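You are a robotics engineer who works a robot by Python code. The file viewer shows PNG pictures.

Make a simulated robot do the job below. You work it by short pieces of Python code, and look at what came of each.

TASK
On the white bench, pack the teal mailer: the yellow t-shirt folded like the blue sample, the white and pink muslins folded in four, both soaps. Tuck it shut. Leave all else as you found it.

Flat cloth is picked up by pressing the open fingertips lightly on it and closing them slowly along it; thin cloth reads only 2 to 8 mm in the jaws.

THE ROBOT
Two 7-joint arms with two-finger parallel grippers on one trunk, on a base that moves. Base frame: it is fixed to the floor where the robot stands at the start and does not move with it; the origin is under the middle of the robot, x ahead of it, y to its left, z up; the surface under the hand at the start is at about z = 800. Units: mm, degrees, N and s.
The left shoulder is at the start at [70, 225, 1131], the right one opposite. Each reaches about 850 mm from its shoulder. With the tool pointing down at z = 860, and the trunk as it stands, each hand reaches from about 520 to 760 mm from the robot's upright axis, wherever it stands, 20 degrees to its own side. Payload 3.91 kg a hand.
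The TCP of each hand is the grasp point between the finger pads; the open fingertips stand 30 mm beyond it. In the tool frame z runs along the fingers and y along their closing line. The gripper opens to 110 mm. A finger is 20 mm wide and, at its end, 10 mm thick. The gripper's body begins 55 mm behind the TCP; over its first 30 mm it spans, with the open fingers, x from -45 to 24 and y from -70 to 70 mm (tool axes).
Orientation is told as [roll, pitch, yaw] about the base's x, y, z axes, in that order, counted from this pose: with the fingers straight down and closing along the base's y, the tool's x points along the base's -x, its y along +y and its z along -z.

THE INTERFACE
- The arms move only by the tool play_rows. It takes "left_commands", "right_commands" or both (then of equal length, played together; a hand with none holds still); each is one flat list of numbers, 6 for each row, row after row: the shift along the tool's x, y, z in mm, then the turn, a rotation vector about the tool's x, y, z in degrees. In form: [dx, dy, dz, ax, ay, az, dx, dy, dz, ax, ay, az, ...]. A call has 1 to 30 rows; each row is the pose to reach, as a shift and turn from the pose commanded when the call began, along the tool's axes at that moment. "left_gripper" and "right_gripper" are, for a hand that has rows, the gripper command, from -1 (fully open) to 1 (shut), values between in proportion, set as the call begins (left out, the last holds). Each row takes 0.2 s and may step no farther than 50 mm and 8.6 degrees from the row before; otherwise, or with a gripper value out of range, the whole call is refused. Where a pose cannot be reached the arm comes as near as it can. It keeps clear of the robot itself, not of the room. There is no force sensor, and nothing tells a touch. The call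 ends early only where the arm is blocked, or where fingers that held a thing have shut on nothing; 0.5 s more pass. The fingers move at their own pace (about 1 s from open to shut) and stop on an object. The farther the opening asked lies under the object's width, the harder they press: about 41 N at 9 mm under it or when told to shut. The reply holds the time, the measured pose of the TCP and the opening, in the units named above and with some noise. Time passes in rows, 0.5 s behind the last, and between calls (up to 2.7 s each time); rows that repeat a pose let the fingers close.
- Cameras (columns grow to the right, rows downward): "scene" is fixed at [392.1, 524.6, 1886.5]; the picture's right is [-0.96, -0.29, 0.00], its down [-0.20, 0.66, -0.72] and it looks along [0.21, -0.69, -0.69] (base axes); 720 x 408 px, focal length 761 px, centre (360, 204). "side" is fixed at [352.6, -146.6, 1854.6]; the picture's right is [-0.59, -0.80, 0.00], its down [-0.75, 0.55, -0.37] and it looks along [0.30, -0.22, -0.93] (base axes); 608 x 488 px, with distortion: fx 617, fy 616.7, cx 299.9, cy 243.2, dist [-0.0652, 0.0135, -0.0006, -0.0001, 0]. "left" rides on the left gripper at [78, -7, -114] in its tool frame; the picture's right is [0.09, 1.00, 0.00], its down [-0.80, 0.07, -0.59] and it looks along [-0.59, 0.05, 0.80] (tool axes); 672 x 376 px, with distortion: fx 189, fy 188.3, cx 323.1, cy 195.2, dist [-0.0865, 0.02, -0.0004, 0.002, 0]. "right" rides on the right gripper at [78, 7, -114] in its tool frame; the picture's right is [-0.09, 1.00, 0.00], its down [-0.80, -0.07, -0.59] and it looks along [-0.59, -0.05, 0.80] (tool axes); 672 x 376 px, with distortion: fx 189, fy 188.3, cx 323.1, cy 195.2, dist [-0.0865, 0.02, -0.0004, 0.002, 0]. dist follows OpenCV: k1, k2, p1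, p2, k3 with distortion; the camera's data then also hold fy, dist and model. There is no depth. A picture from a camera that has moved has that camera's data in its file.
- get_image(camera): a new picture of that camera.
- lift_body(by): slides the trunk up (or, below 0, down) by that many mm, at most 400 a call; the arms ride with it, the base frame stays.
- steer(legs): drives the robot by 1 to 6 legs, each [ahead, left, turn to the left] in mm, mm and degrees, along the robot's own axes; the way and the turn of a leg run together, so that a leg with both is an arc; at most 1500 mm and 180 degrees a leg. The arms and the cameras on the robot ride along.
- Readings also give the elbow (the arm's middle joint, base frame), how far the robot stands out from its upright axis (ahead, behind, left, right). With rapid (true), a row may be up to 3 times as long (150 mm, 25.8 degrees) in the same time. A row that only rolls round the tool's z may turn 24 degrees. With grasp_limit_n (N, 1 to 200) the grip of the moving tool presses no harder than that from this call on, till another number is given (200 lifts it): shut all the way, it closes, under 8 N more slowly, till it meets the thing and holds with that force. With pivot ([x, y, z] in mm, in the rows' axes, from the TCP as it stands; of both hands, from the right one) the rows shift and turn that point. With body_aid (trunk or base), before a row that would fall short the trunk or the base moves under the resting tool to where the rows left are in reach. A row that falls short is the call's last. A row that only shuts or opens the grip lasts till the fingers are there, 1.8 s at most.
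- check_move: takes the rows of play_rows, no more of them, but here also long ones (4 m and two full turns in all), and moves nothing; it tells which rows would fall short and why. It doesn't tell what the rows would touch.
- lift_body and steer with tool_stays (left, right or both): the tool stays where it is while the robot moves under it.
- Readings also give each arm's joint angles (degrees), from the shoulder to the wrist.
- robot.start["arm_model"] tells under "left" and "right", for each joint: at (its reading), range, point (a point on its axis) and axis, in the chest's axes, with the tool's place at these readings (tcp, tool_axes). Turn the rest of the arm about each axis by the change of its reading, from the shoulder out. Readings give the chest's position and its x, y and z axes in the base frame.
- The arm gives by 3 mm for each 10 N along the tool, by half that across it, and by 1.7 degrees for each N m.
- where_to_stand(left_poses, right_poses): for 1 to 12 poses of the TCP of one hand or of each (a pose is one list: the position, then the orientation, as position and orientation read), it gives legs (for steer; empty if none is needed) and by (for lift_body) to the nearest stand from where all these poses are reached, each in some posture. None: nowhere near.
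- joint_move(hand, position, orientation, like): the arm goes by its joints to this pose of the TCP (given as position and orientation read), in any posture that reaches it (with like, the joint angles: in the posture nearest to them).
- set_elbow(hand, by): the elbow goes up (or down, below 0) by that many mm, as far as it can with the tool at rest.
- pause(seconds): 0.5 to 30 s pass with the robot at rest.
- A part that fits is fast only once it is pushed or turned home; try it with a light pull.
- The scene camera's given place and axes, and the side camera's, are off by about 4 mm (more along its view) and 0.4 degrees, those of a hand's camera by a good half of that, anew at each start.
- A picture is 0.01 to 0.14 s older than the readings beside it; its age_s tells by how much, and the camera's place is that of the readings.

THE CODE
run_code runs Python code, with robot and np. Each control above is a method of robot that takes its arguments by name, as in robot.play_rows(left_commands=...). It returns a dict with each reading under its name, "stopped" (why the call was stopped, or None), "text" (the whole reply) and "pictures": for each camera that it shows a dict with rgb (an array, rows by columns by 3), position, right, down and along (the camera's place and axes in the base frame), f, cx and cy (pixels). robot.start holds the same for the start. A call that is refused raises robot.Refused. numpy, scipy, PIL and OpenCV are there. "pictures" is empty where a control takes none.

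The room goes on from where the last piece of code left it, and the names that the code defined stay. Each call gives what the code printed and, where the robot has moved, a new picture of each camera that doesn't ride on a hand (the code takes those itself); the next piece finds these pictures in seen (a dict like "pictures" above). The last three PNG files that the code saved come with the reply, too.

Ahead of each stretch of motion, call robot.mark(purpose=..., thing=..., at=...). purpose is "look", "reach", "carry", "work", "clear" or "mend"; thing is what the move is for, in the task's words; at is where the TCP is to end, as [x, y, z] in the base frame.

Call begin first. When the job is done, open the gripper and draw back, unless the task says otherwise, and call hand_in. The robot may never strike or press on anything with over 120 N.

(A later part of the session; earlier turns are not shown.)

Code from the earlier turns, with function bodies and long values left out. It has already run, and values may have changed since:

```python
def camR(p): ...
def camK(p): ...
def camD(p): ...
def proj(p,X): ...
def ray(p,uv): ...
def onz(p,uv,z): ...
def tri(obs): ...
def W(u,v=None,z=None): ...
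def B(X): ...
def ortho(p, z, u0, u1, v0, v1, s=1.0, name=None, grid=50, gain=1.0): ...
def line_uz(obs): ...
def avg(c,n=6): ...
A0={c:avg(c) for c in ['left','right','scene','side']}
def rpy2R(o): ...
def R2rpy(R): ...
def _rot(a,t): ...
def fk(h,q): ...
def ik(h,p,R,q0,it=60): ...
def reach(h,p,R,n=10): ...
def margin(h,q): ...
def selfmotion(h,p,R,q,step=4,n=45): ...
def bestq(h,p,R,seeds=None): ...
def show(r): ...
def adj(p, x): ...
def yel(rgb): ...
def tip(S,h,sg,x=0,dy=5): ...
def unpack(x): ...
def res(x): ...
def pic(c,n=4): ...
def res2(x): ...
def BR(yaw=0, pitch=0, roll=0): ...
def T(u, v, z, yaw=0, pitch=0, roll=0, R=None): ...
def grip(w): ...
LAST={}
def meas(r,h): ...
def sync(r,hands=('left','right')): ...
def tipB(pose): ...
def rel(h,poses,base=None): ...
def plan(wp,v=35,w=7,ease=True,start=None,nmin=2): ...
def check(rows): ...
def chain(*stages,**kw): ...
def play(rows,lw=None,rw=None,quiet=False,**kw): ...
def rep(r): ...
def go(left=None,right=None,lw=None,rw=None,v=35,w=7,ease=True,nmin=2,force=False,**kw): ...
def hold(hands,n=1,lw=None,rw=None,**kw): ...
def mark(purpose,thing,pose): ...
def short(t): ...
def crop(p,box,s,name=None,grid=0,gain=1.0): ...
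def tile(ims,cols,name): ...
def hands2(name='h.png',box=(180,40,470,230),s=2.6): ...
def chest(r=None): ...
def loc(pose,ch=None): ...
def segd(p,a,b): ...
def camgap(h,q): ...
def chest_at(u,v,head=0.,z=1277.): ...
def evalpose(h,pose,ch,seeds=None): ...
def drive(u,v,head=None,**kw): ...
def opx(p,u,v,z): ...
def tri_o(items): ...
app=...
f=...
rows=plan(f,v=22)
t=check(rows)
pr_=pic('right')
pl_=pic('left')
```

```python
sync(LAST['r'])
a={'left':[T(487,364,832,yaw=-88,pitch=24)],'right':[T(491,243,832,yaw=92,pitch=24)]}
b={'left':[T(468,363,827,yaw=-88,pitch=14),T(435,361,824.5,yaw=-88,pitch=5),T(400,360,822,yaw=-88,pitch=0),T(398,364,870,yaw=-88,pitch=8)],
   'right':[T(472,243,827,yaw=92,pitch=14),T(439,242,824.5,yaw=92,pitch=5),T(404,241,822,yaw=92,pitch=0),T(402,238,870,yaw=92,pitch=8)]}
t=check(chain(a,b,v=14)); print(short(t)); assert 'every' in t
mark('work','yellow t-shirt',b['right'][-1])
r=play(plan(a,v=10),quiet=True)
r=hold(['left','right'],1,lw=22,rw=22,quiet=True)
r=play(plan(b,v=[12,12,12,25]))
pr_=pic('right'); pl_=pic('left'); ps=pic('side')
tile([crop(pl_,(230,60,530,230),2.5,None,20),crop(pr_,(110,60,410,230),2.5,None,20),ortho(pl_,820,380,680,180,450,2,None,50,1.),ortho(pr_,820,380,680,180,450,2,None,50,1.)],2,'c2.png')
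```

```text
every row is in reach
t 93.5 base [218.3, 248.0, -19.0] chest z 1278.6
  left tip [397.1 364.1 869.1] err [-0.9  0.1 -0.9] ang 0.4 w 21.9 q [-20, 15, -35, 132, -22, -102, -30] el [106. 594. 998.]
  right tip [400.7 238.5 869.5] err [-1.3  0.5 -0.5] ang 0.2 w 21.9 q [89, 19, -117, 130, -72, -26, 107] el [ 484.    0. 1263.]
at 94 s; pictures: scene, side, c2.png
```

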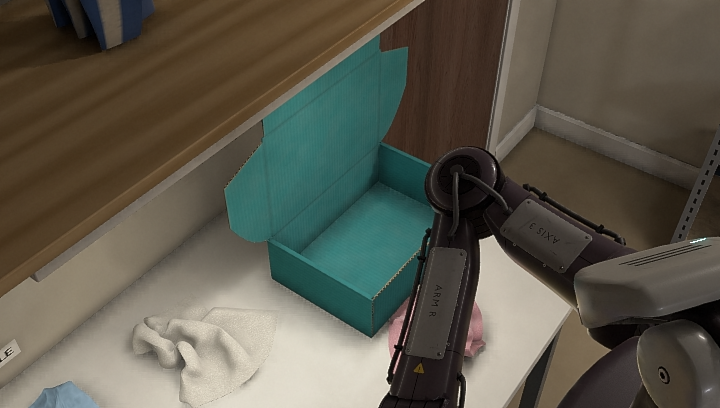

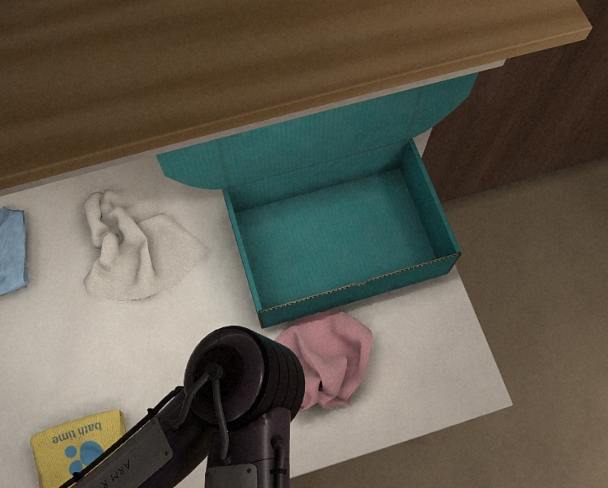

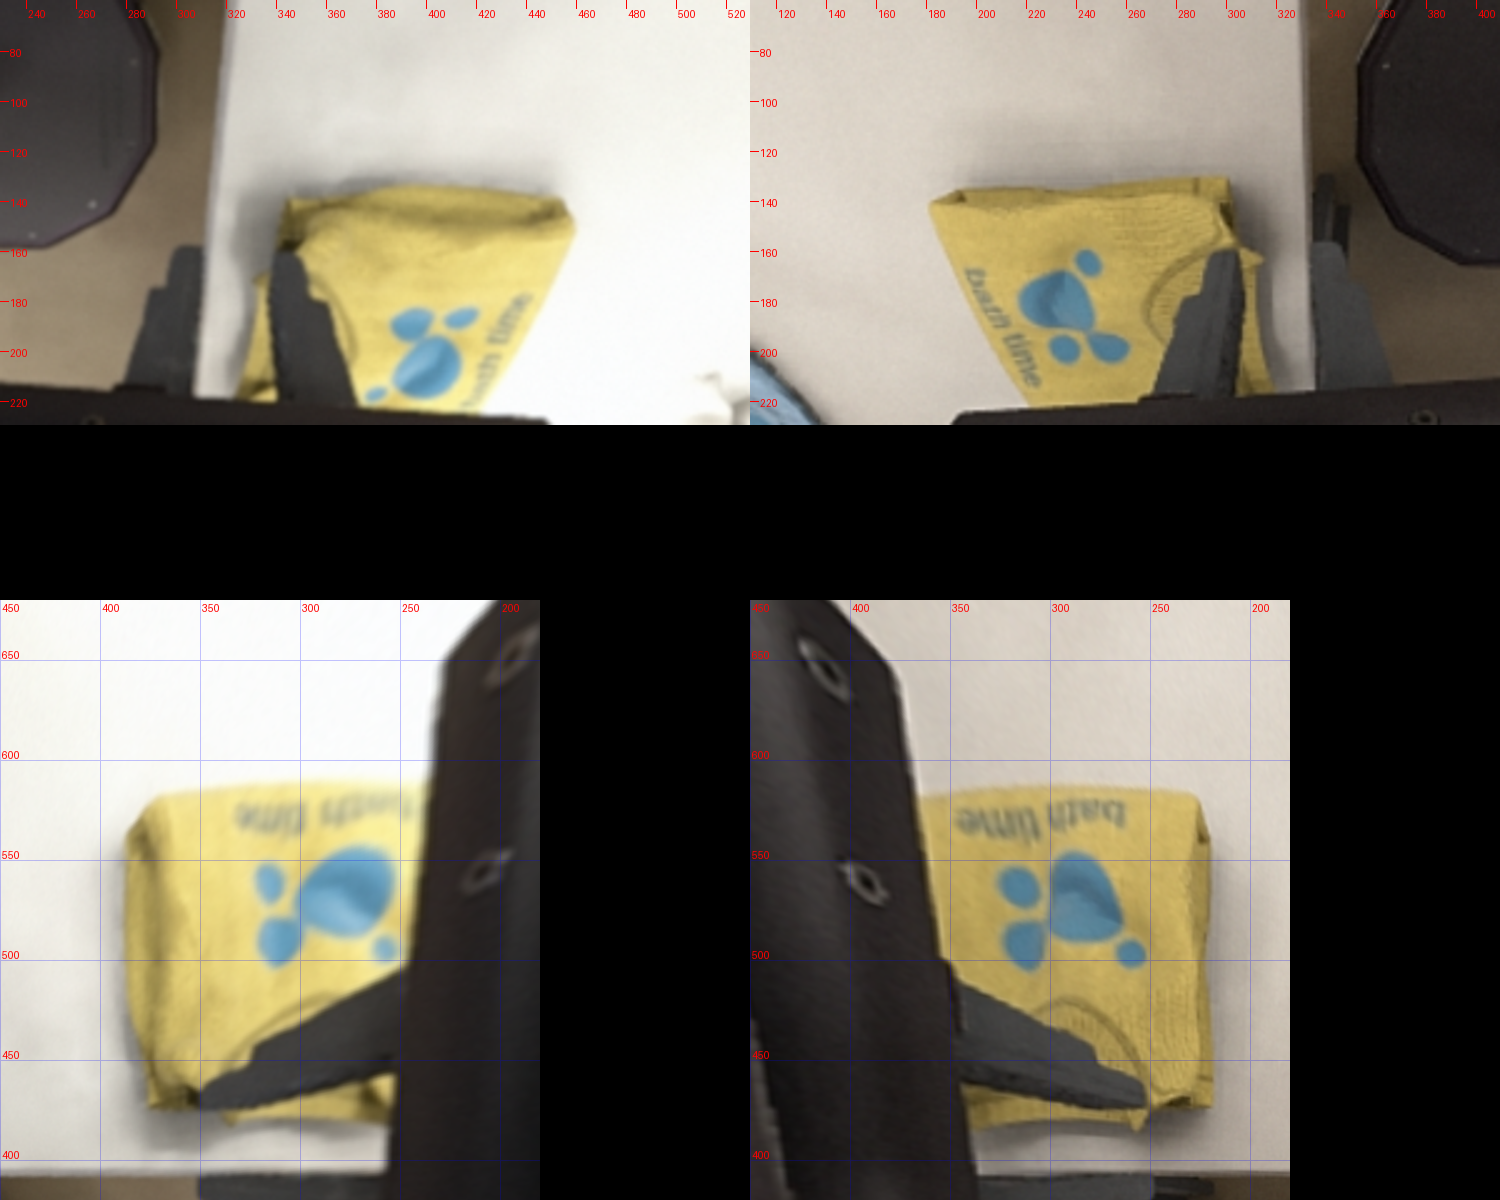

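```python
print('dot1',tri_o([(pl_,538,315,820),(pr_,537,316,820)]),'dot2',tri_o([(pl_,509,311,820),(pr_,508,313,820)]),'dot3',tri_o([(pl_,505,258,820),(pr_,503,260,820)]),'big',tri_o([(pl_,535,277,820),(pr_,532,283,820)]))
tile([ortho(ps,815,420,640,180,420,3,None,50,1.2),crop(pl_,(320,110,480,230),5,None,10),crop(pr_,(170,110,330,230),5,None,10)],2,'c2.png')
```

```text
dot1 (array([536.9, 315.6, 820.7]), [0.4, 0.4]) dot2 (array([507.5, 312.1, 821.4]), [0.4, 0.4]) dot3 (array([503.2, 259.6, 821.2]), [0.8, 0.8]) big (array([530.2, 281. , 823.8]), [1.1, 1.1])
at 94 s; pictures: c2.png
```

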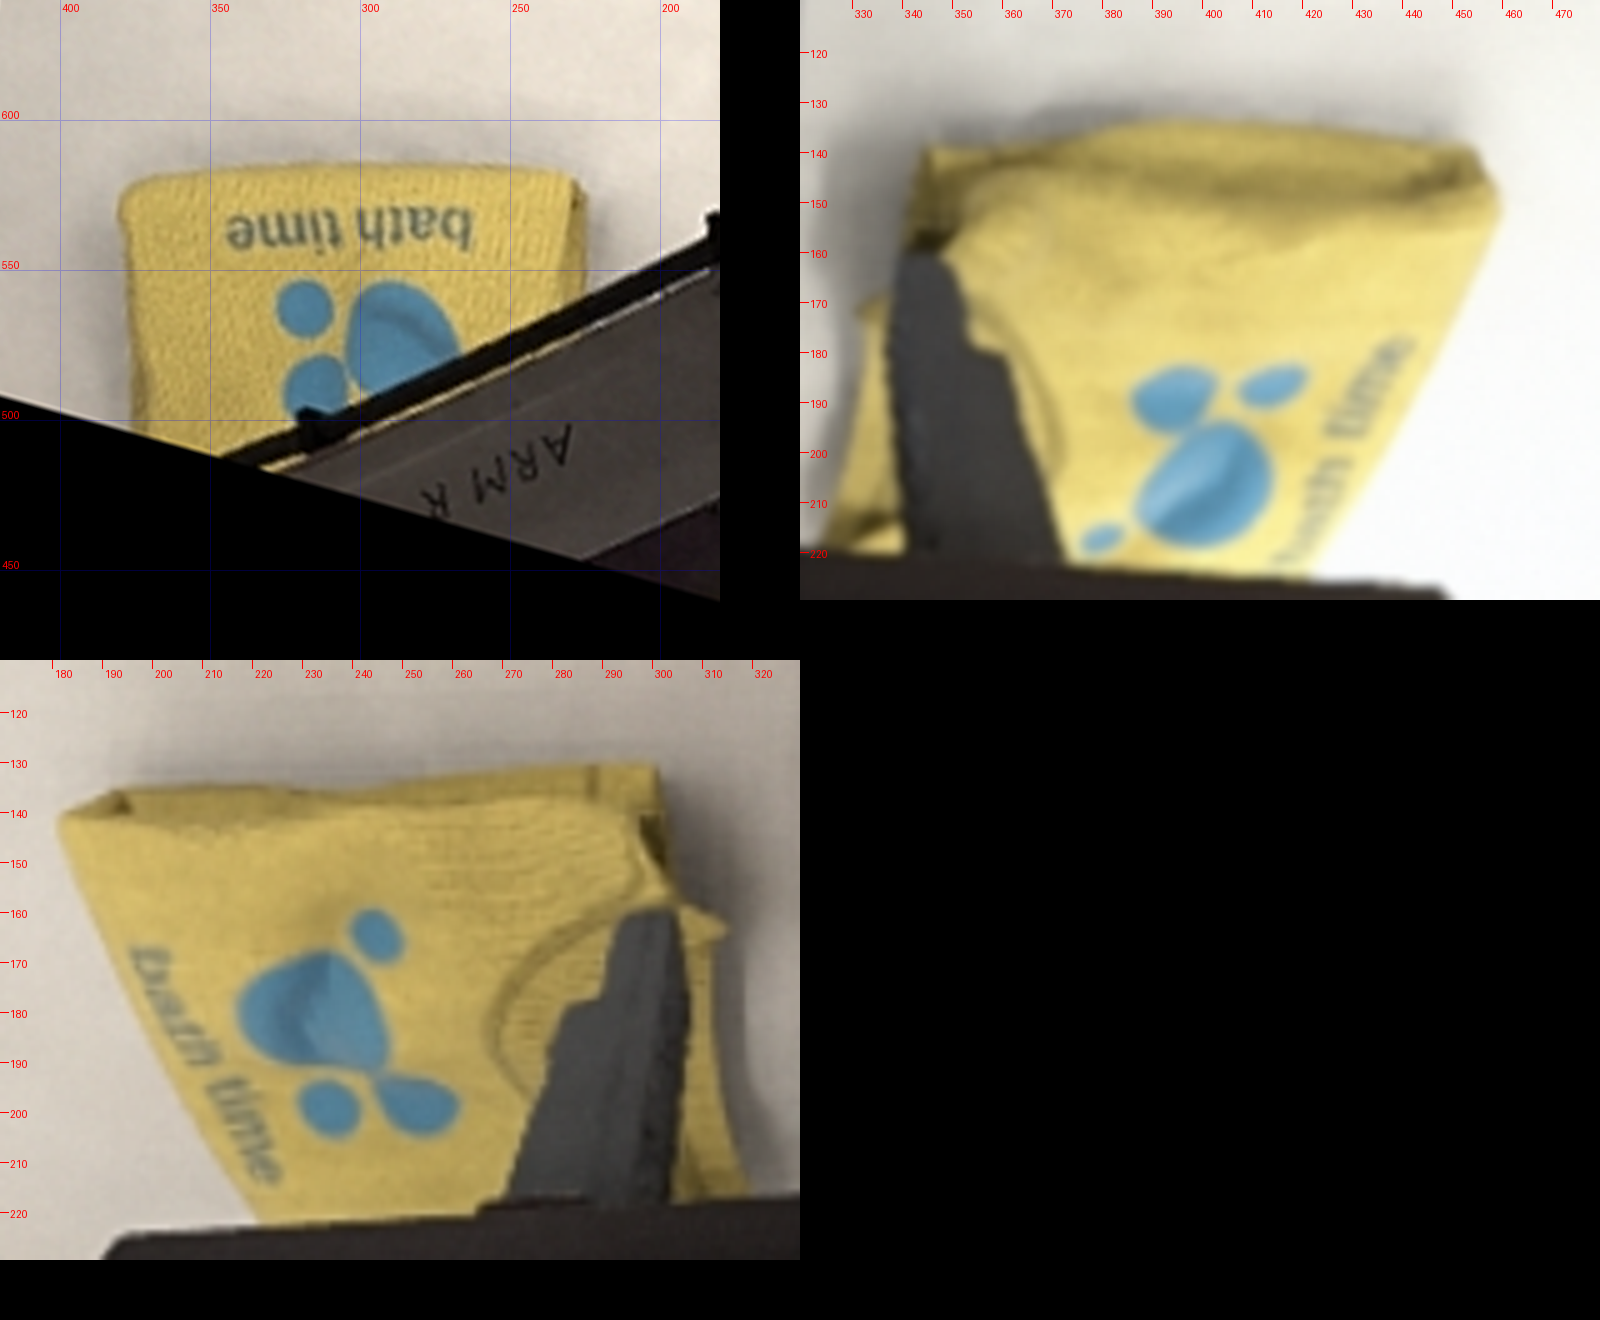

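```python
sync(LAST['r'])
app={'left':[T(490,361,866,yaw=-88,pitch=6),T(543,359,838,yaw=-88),T(543,359,806,yaw=-88)],'right':[T(494,243,866,yaw=90,pitch=6),T(547,244,838,yaw=90),T(547,244,806,yaw=90)]}
rows=plan(app,v=[35,25,10]); t=check(rows); print(short(t)); assert 'every' in t
mark('reach','yellow t-shirt',rows['right'][-1])
r=play(rows,lw=56,rw=56)
pr_=pic('right'); pl_=pic('left')
tile([crop(pl_,(200,100,400,230),3.5,None,20),crop(pr_,(240,100,440,230),3.5,None,20)],2,'c2.png')
```

```text
every row is in reach
t 96.0 base [218.3, 248.0, -19.0] chest z 1275.8
  left tip [543.5 358.4 809.1] err [ 0.5 -0.6  3.1] ang 0.1 w 55.8 q [1, -5, -20, 98, -20, -102, -49] el [217. 499. 978.]
  right tip [547.8 244.4 808.8] err [0.8 0.4 2.8] ang 0.5 w 55.9 q [85, 19, -117, 94, -61, -7, 75] el [4.810e+02 1.000e+00 1.242e+03]
at 96 s; pictures: scene, side, c2.png
```

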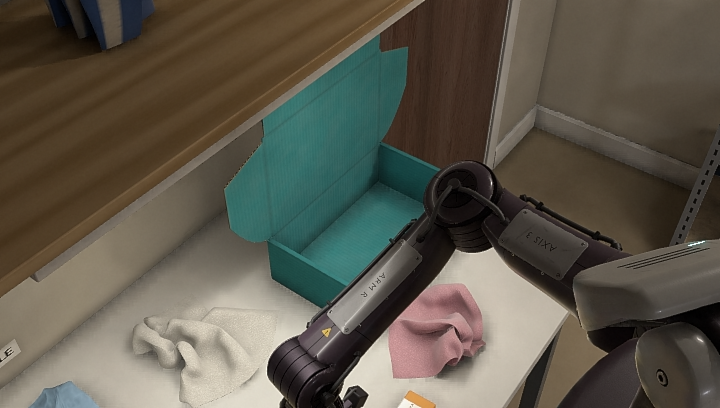

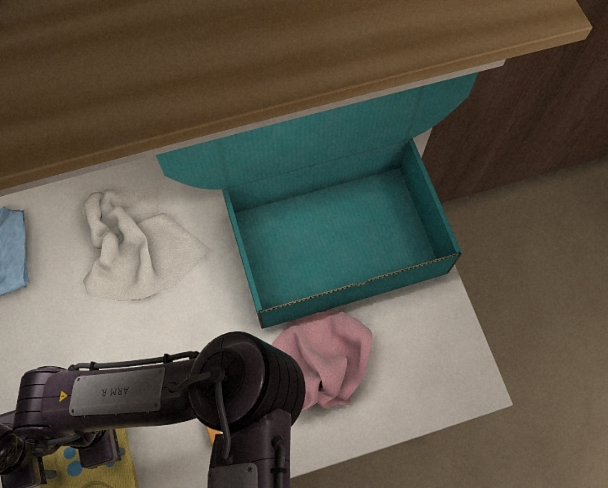

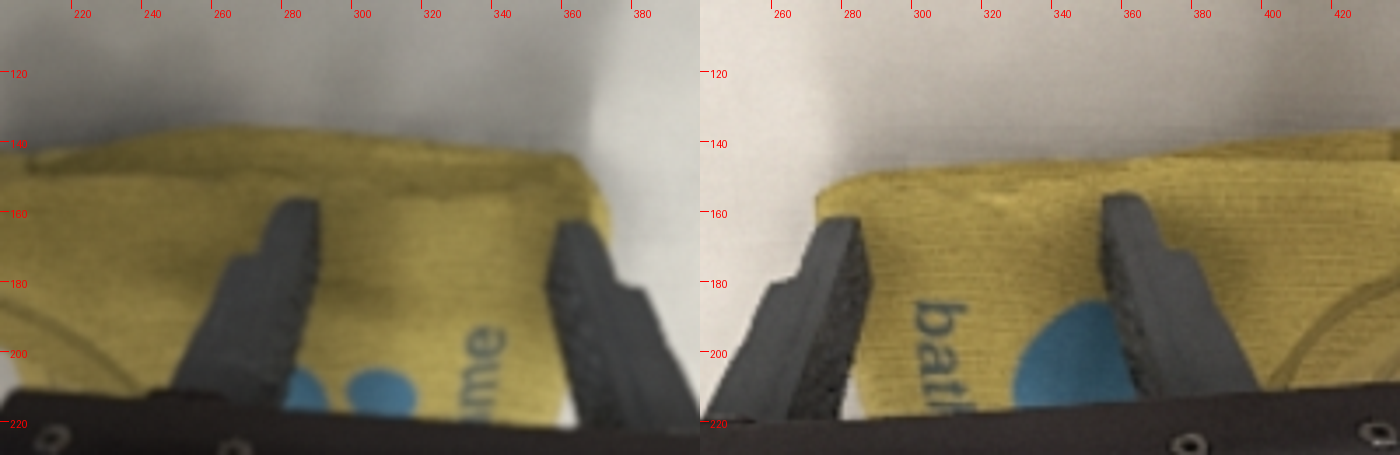

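```python
r=hold(['left','right'],8,lw=0,rw=0,grasp_limit_n=7.5)
r=hold(['left','right'],1,lw=0,rw=0,grasp_limit_n=25)
pr_=pic('right'); pl_=pic('left')
tile([crop(pl_,(200,100,400,230),3.5,None,20),crop(pr_,(240,100,440,230),3.5,None,20)],2,'c2.png')
```

```text
t 101.0 base [218.3, 248.0, -19.0] chest z 1275.6
  left tip [543.7 358.5 809.7] err [ 0.7 -0.5  3.7] ang 0.2 w 17.7 q [1, -5, -20, 99, -20, -102, -49] el [216. 499. 978.]
  right tip [548.3 244.5 809.1] err [1.3 0.5 3.1] ang 0.6 w 16.3 q [85, 19, -117, 94, -61, -7, 74] el [ 4.810e+02 -1.000e+00  1.241e+03]
t 102.4 base [218.3, 248.0, -19.0] chest z 1275.6
  left tip [543.8 357.8 810.2] err [ 0.8 -1.2  4.2] ang 0.2 w 9.5 q [1, -5, -20, 99, -20, -102, -49] el [216. 499. 978.]
  right tip [548.1 244.7 809.2] err [1.1 0.7 3.2] ang 0.3 w 10.7 q [85, 19, -117, 94, -62, -7, 74] el [4.810e+02 1.000e+00 1.241e+03]
at 102 s; pictures: scene, side, c2.png
```

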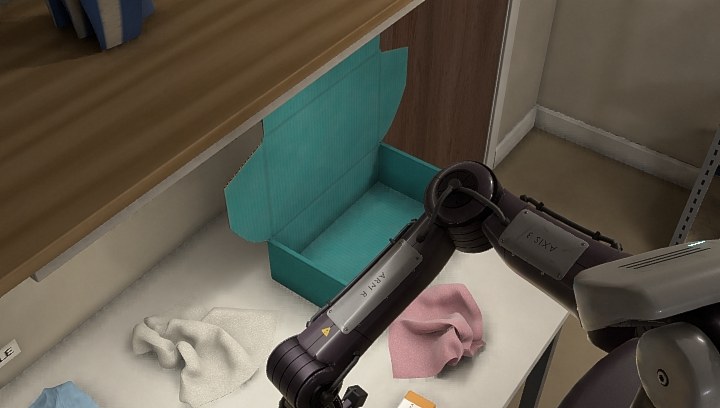

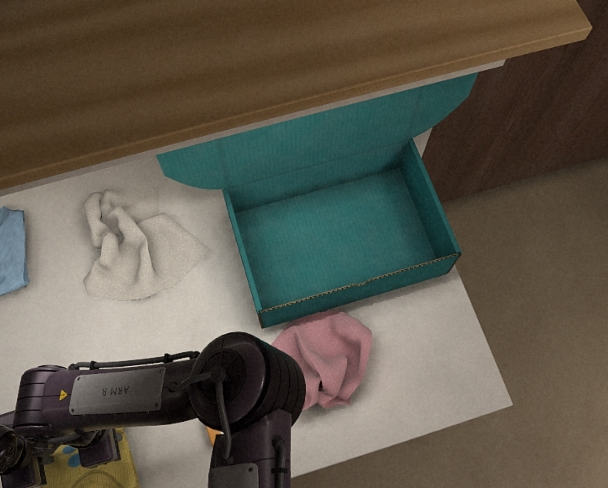

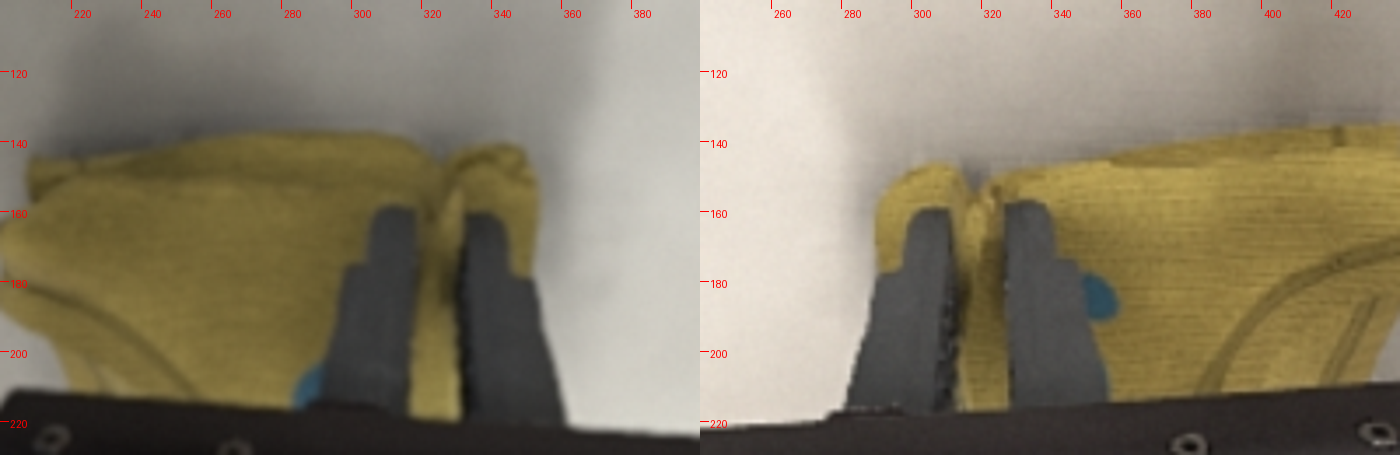

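```python
def two(u,v,z,pitch,half=57,yawb=0,du=0):
    return {'left':T(u-du,v+half,z,yaw=-90+yawb,pitch=pitch),'right':T(u+du,v-half,z,yaw=90+yawb,pitch=pitch)}
def seq(*ps): return {h:[p[h] for p in ps] for h in ps[0]}
for pit in (25,32,40):
    lift=seq(two(530,301,860,pit*.4,du=2),two(520,301,930,pit*.8,du=1),two(580,301,1030,pit))
    print(pit,short(check(plan(lift))))
def armpts(h,pose,ch,q0):
    p,R=loc(pose,ch); q,e=ik(h,p,R,q0); t,Rr,pts,_=fk(h,q); return q,e,B(ch[0]+pts@ch[1].T)
ch=chest_at(138,-208,-19.5)
for h in ('left','right'):
    q=LAST['r'][h+'_joint angles']
    for a in ((596,-208,1030,35),(690,-208,1025,30),(695,-208,915,18),(750,-208,860,15),(803,-208,822,15)):
        q,e,pts=armpts(h,two(*a)[h],ch,q); print(h,a,round(e),q.round(),'el',pts[3].round(),'j5',pts[4].round(),evalpose(h,two(*a)[h],ch,[q])[:3])
```

```text
25 every row is in reach
32 every row is in reach
40 every row is in reach
left (596, -208, 1030, 35) 0 [  10.    8.  -32.  130.  -23. -106.  -36.] el [280.  50. 987.] j5 [ 447.  -93. 1169.] 9 [
left (690, -208, 1025, 30) 0 [  21.   -2.  -23.  110.  -21. -104.  -47.] el [ 336.    2. 1005.] j5 [ 542. -102. 1173.] 12 
left (695, -208, 915, 18) 0 [ 19.  -3. -20.  94. -20. -97. -50.] el [ 326.   -5. 1001.] j5 [ 576. -103. 1098.] 17 
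left (750, -208, 860, 15) 0 [ 29.  -4. -19.  73. -19. -87. -51.] el [ 369.   -8. 1024.] j5 [ 636. -104. 1061.] 20 
left (803, -208, 822, 15) 0 [ 40.  -5. -21.  50. -17. -75. -53.] el [ 416.  -16. 1061.] j5 [ 685. -107. 1039.] 24 
right (596, -208, 1030, 35) 0 [ 109.   23. -107.  126.  -80.  -25.  103.] el [ 478. -531. 1366.] j5 [ 456. -258. 1284.] 16 
right (690, -208, 1025, 30) 0 [ 106.   24. -107.  104.  -71.  -18.   79.] el [ 481. -536. 1351.] j5 [ 564. -269. 1289.] 24 
right (695, -208, 915, 18) 0 [  95.   19. -112.   89.  -63.  -12.   69.] el [ 498. -511. 1295.] j5 [ 618. -270. 1198.] 25 
right (750, -208, 860, 15) 0 [  88.   10. -115.   65.  -58.   -4.   58.] el [ 507. -466. 1259.] j5 [ 678. -268. 1146.] 28 
right (803, -208, 822, 15) 0 [  81.   -2. -120.   37.  -53.    6.   48.] el [ 502. -404. 1220.] j5 [ 721. -260. 1105.] 24
at 102 s; pictures: scene, side
```

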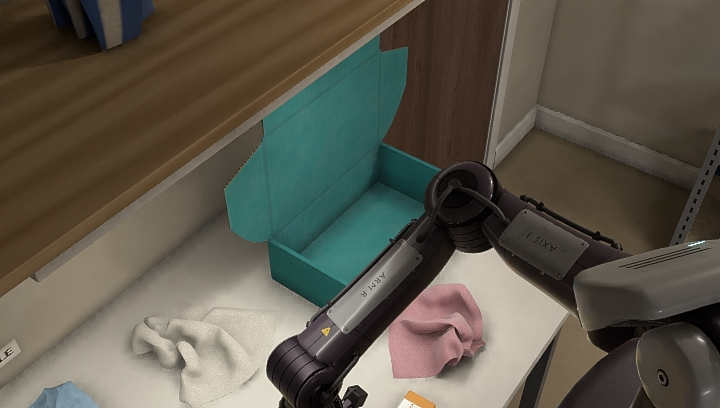

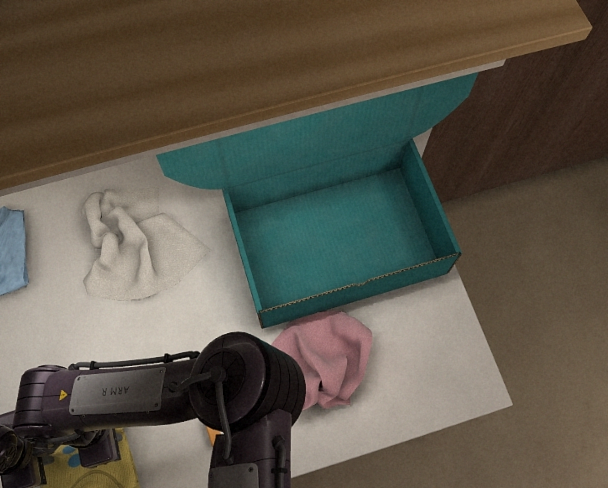

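```python
print('rack leg',B(onz(A0['scene'],[665,268],0)))
lift=seq(two(535,301.5,860,10,57.5,du=2),two(528,301.5,935,20,57.5,du=1),two(580,301.5,1030,27,57.5))
rows=plan(lift,v=[20,25,32]); t=check(rows); assert 'every' in t,t
mark('carry','yellow t-shirt',rows['right'][-1])
r=play(rows)
pr_=pic('right'); pl_=pic('left')
tile([crop(pl_,(200,60,400,230),3.5,None,20),crop(pr_,(240,60,440,230),3.5,None,20)],2,'c2.png')
```

```text
rack leg [  374.1494167  -1304.20704667     0.        ]
t 105.3 base [218.3, 248.0, -19.0] chest z 1277.7
  left tip [ 580.2  357.4 1030.8] err [ 0.2 -1.6  0.8] ang 0.2 w 8.7 q [11, -1, -28, 126, -21, -114, -44] el [266. 514. 987.]
  right tip [ 579.8  243.5 1030.6] err [-0.2 -0.5  0.6] ang 0.3 w 10.0 q [119, 23, -114, 124, -69, -11, 99] el [ 445.  -17. 1410.]
at 106 s; pictures: scene, side, c2.png
```

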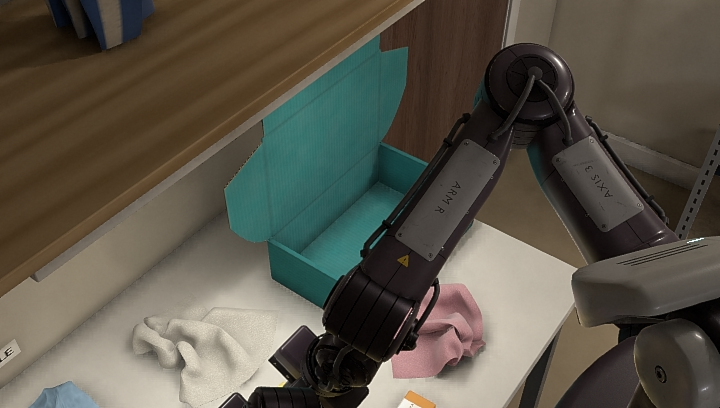

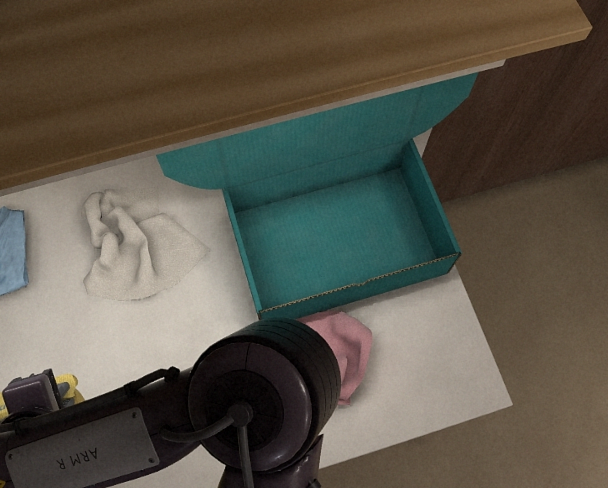

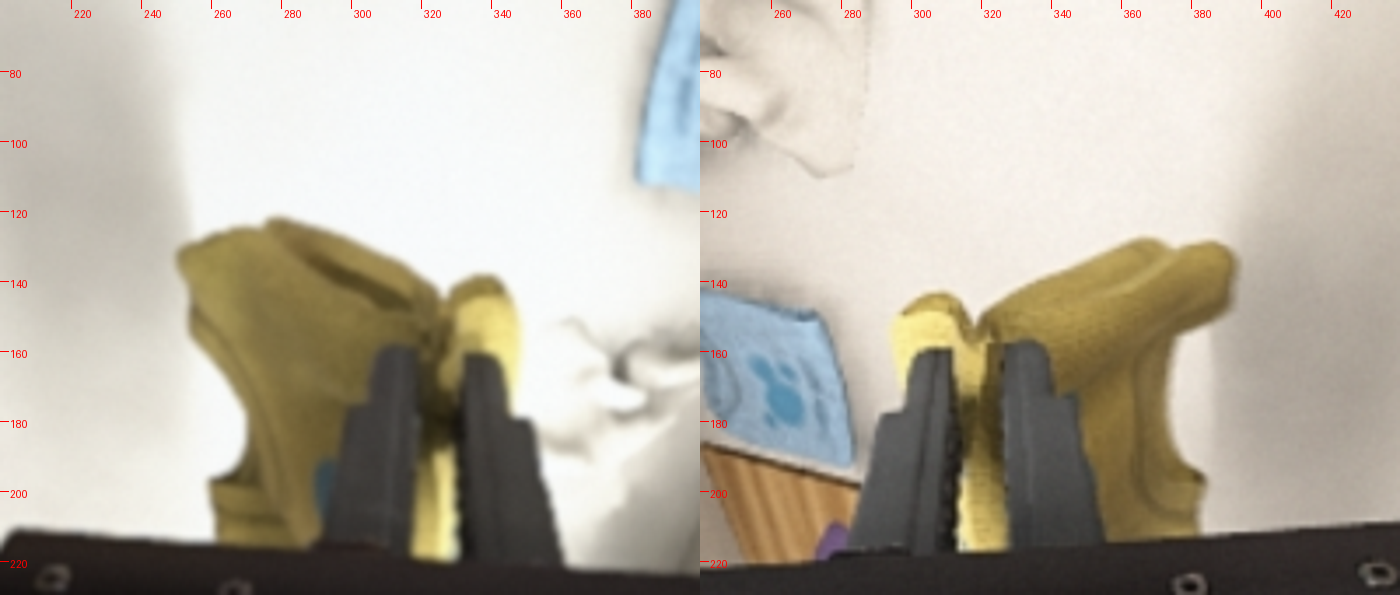

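```python
for a,b in (((254,153),(384,196)),((259,198),(390,148))):
    X,e=tri([(pl_,a),(pr_,b)]); print(B(X).round(1),e)
robot.mark(purpose='carry',thing='yellow t-shirt',at=list(map(float,two(596,-208,1030,27)['right'][0].round())))
r=drive(138,-204,-19.5)
pr_=pic('right'); pl_=pic('left')
tile([crop(pl_,(0,0,672,376),1.5,None,40),crop(pr_,(0,0,672,376),1.5,None,40)],1,'c2.png')
```

```text
[538.7 334.5 926.3] [0.6, 0.6]
[538.1 261.6 923.9] [1.4, 1.4]
base uv [ 136.  -203.8] heading -19.8
t 109.2 base [60.2, -237.5, -19.8] chest z 1277.7
  left tip [ 593.2 -156.6 1030.6] err [0. 0. 0.] ang 0.0 w 8.7 q [11, -1, -28, 126, -21, -114, -44] el [281.   6. 987.]
  right tip [ 591.4 -270.8 1030.2] err [0. 0. 0.] ang 0.0 w 10.0 q [119, 23, -114, 124, -69, -11, 99] el [ 454. -530. 1410.]
at 109 s; pictures: scene, side, c2.png
```

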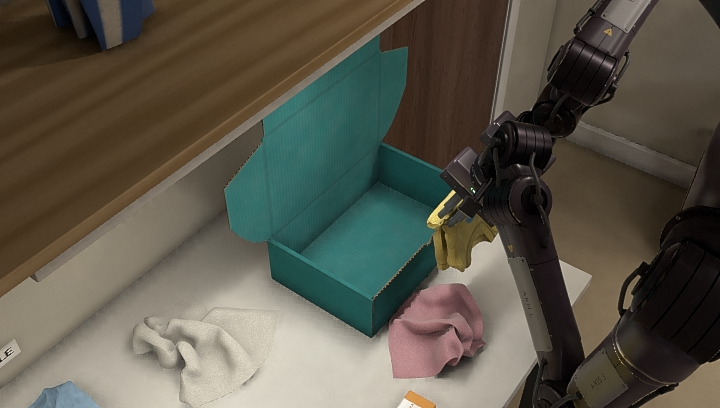

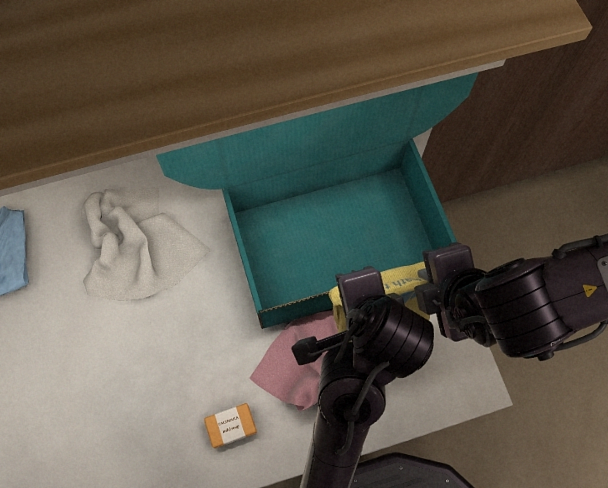

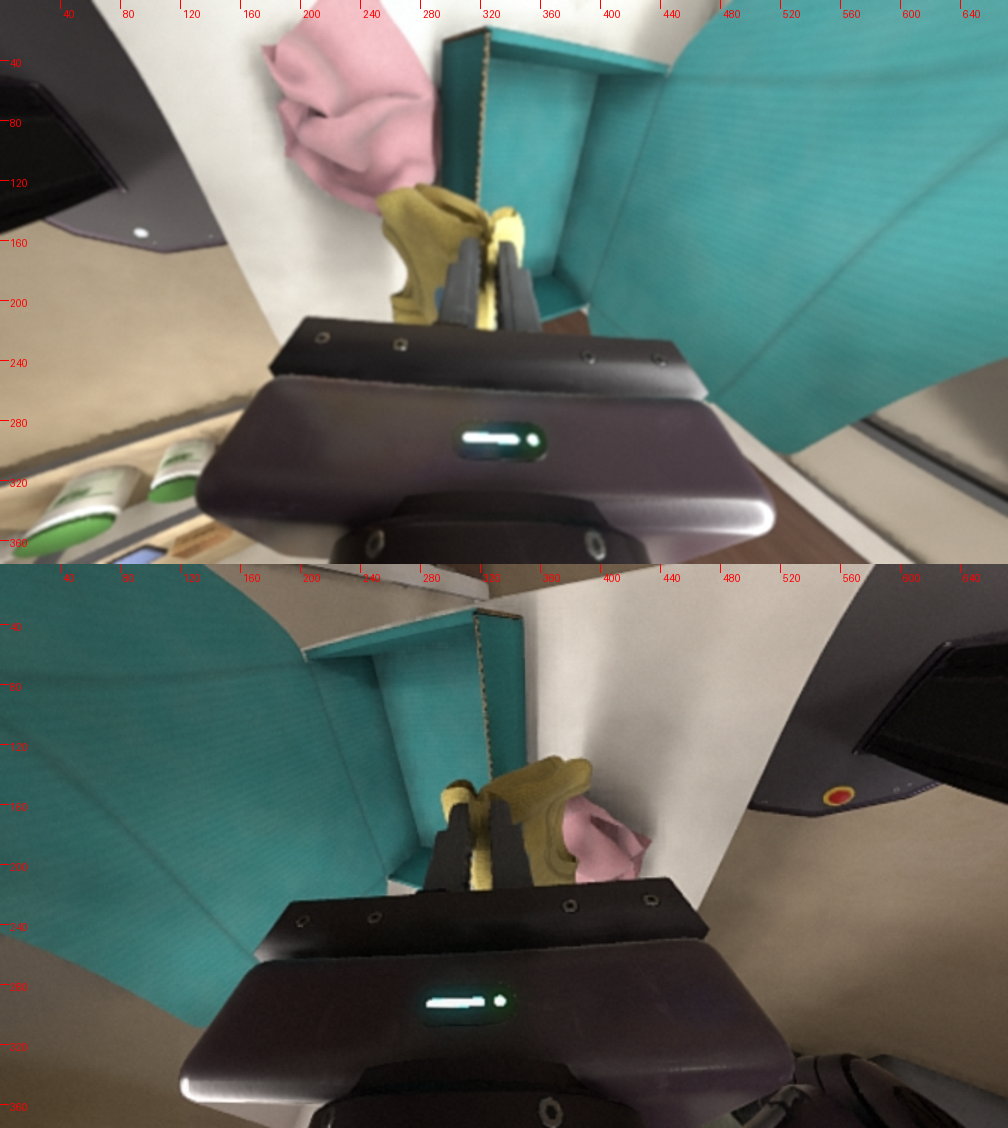

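```python
lay=seq(two(695,-208,1032,26),two(733,-208,992,21),two(738,-208,925,17),two(764,-208,866,15),two(803,-208,824,15))
rows=plan(lay,v=[32,28,24,18,16]); t=check(rows); print(len(rows['left']),short(t)); assert 'every' in t,t
mark('carry','yellow t-shirt',rows['right'][-1])
r=play(rows)
pr_=pic('right'); pl_=pic('left')
tile([crop(pl_,(130,60,450,230),2.4,None,20),crop(pr_,(200,60,520,230),2.4,None,20),ortho(pl_,820,630,900,-390,-30,2,None,50,1.),ortho(pr_,820,630,900,-390,-30,2,None,50,1.)],2,'c2.png')
```

```text
17 every row is in reach
t 113.7 base [60.1, -237.6, -19.8] chest z 1278.0
  left tip [ 803.5 -149.7  823.7] err [ 0.5  1.3 -0.3] ang 0.2 w 8.7 q [39, -5, -21, 52, -15, -75, -54] el [ 410.  -14. 1060.]
  right tip [ 803.4 -264.3  824.3] err [0.4 0.7 0.3] ang 0.3 w 9.9 q [84, -2, -126, 41, -50, 9, 53] el [ 499. -403. 1233.]
at 114 s; pictures: scene, side, c2.png
```

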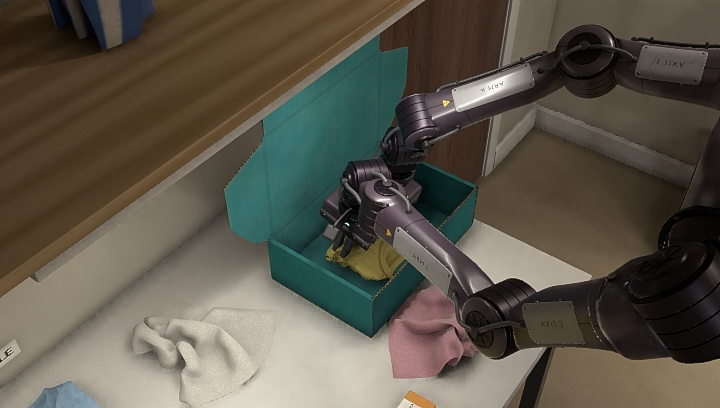

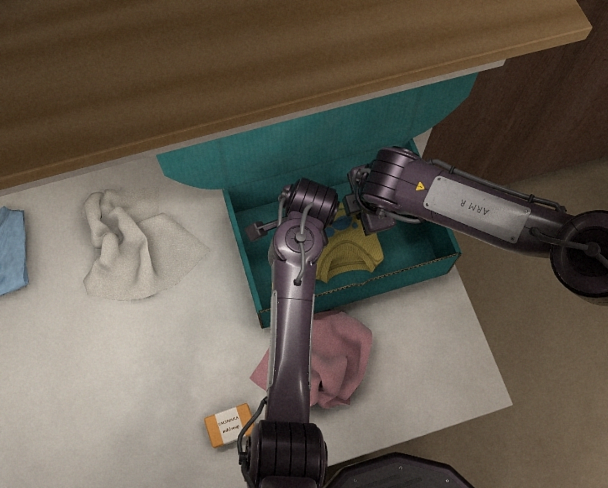

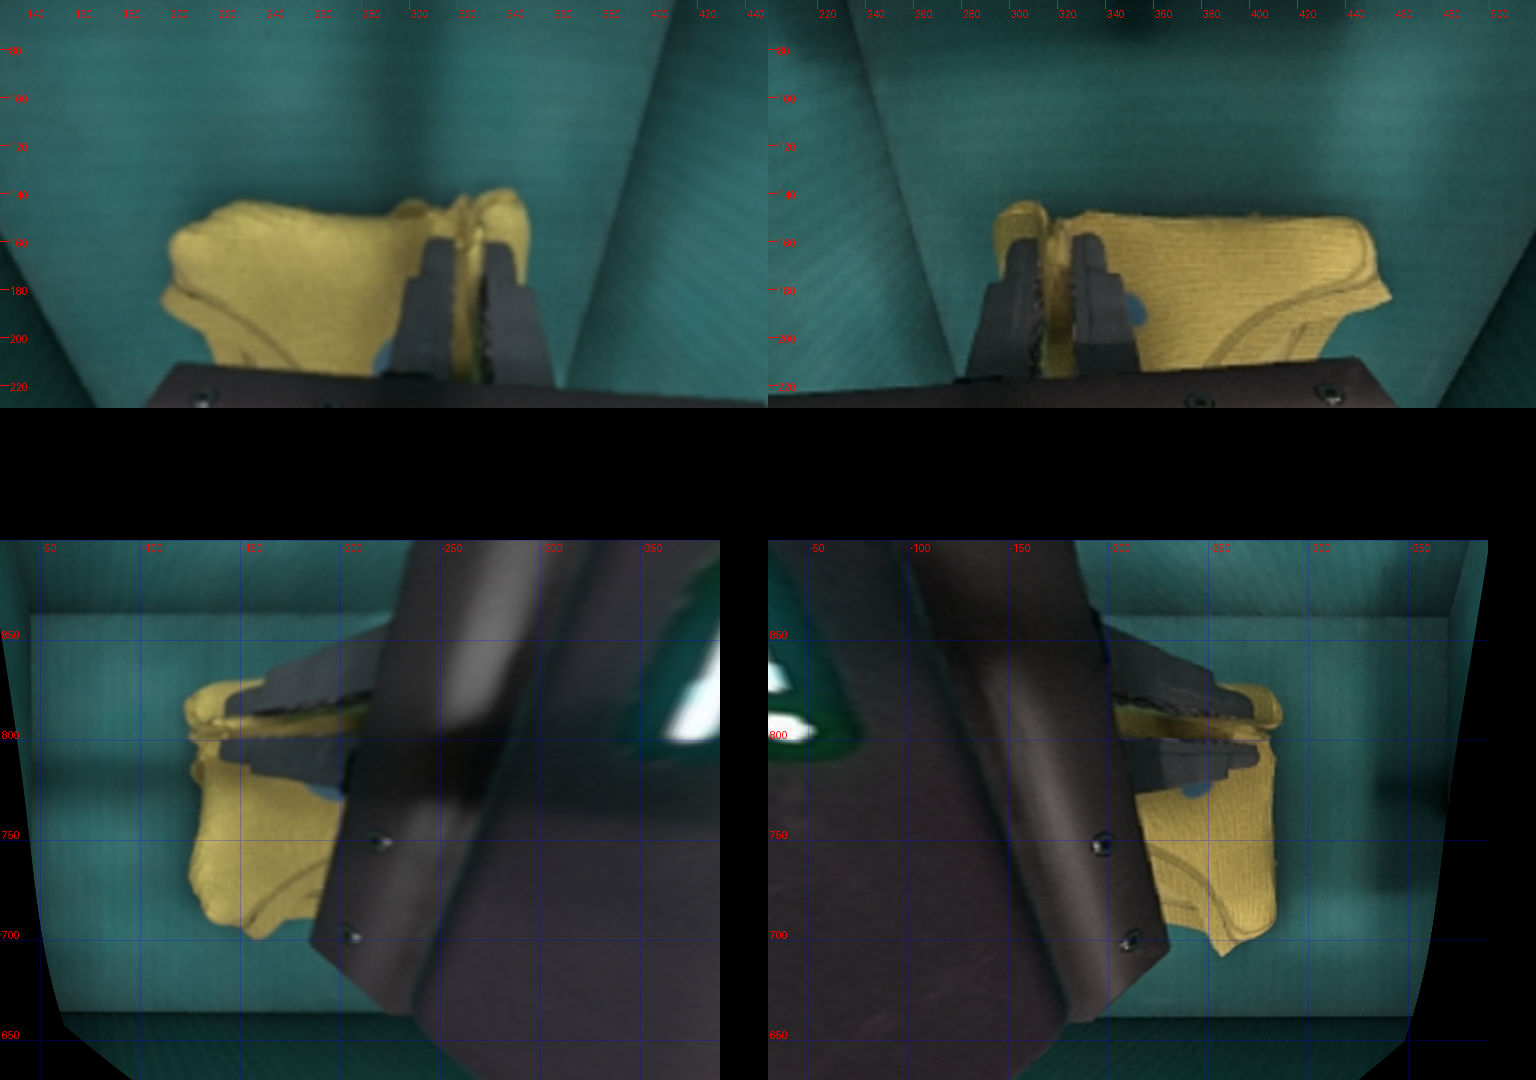

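```python
mark('clear','yellow t-shirt',two(812,-207,836,12)['right'])
rows=plan(seq(two(811,-207,835,13)),v=5,nmin=3)
r=play(rows,lw=44,rw=44)
pr_=pic('right'); pl_=pic('left')
tile([crop(pl_,(170,90,400,230),3.3,None,20),crop(pr_,(240,90,470,230),3.3,None,20)],2,'c2.png')
```

```text
t 115.9 base [60.1, -237.6, -19.8] chest z 1278.0
  left tip [ 811.3 -148.8  835.4] err [0.3 1.2 0.4] ang 0.2 w 43.7 q [43, -6, -18, 48, -16, -77, -55] el [ 423.  -20. 1074.]
  right tip [ 811.8 -264.   836.1] err [ 0.8 -0.   1.1] ang 0.1 w 43.9 q [83, -6, -127, 32, -53, 16, 50] el [ 496. -382. 1230.]
at 116 s; pictures: scene, side, c2.png
```

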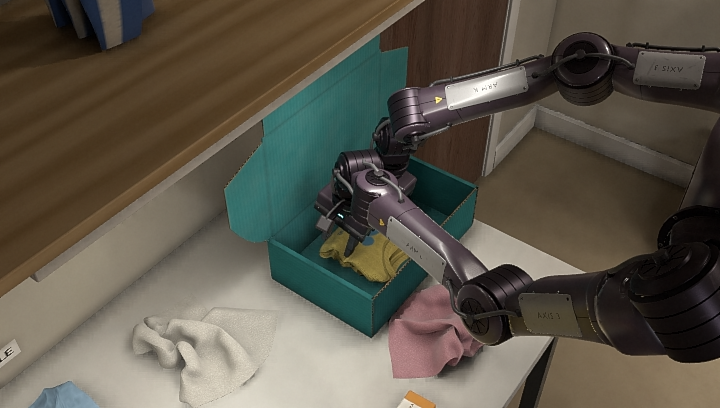

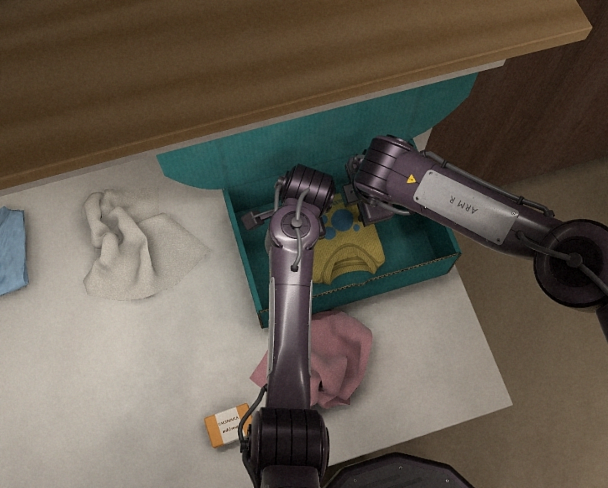

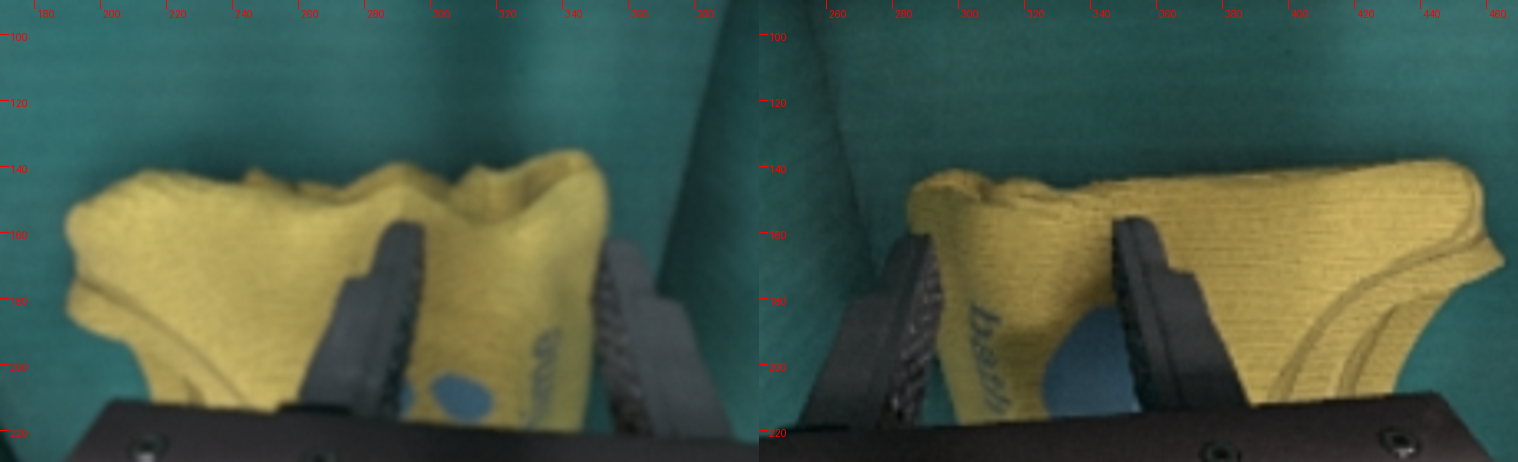

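```python
rows=plan(seq(two(808,-207,870,13,60),two(770,-207,950,20,95)),v=[20,32]); t=check(rows); assert 'every' in t,t
mark('clear','yellow t-shirt',rows['right'][-1])
r=play(rows)
pr_=pic('right'); pl_=pic('left'); ps=pic('side'); pc=pic('scene')
tile([crop(pl_,(200,100,400,230),3.8,None,20,1.2),crop(pr_,(240,100,440,230),3.8,None,20,1.2),crop(pc,(290,200,440,300),5,None,20,1.3),ortho(ps,822,660,900,-380,-40,2.1,None,50,1.4)],2,'c2.png')
```

```text
t 117.9 base [60.2, -237.6, -19.8] chest z 1277.4
  left tip [ 769.7 -110.   950.7] err [-0.3  2.   0.7] ang 0.3 w 43.7 q [31, -4, -11, 84, -24, -96, -54] el [ 375.   -7. 1031.]
  right tip [ 768.9 -301.9  951.4] err [-1.1  0.1  1.4] ang 0.0 w 43.9 q [102, 18, -118, 78, -58, -2, 61] el [ 488. -507. 1329.]
at 118 s; pictures: scene, side, c2.png
```

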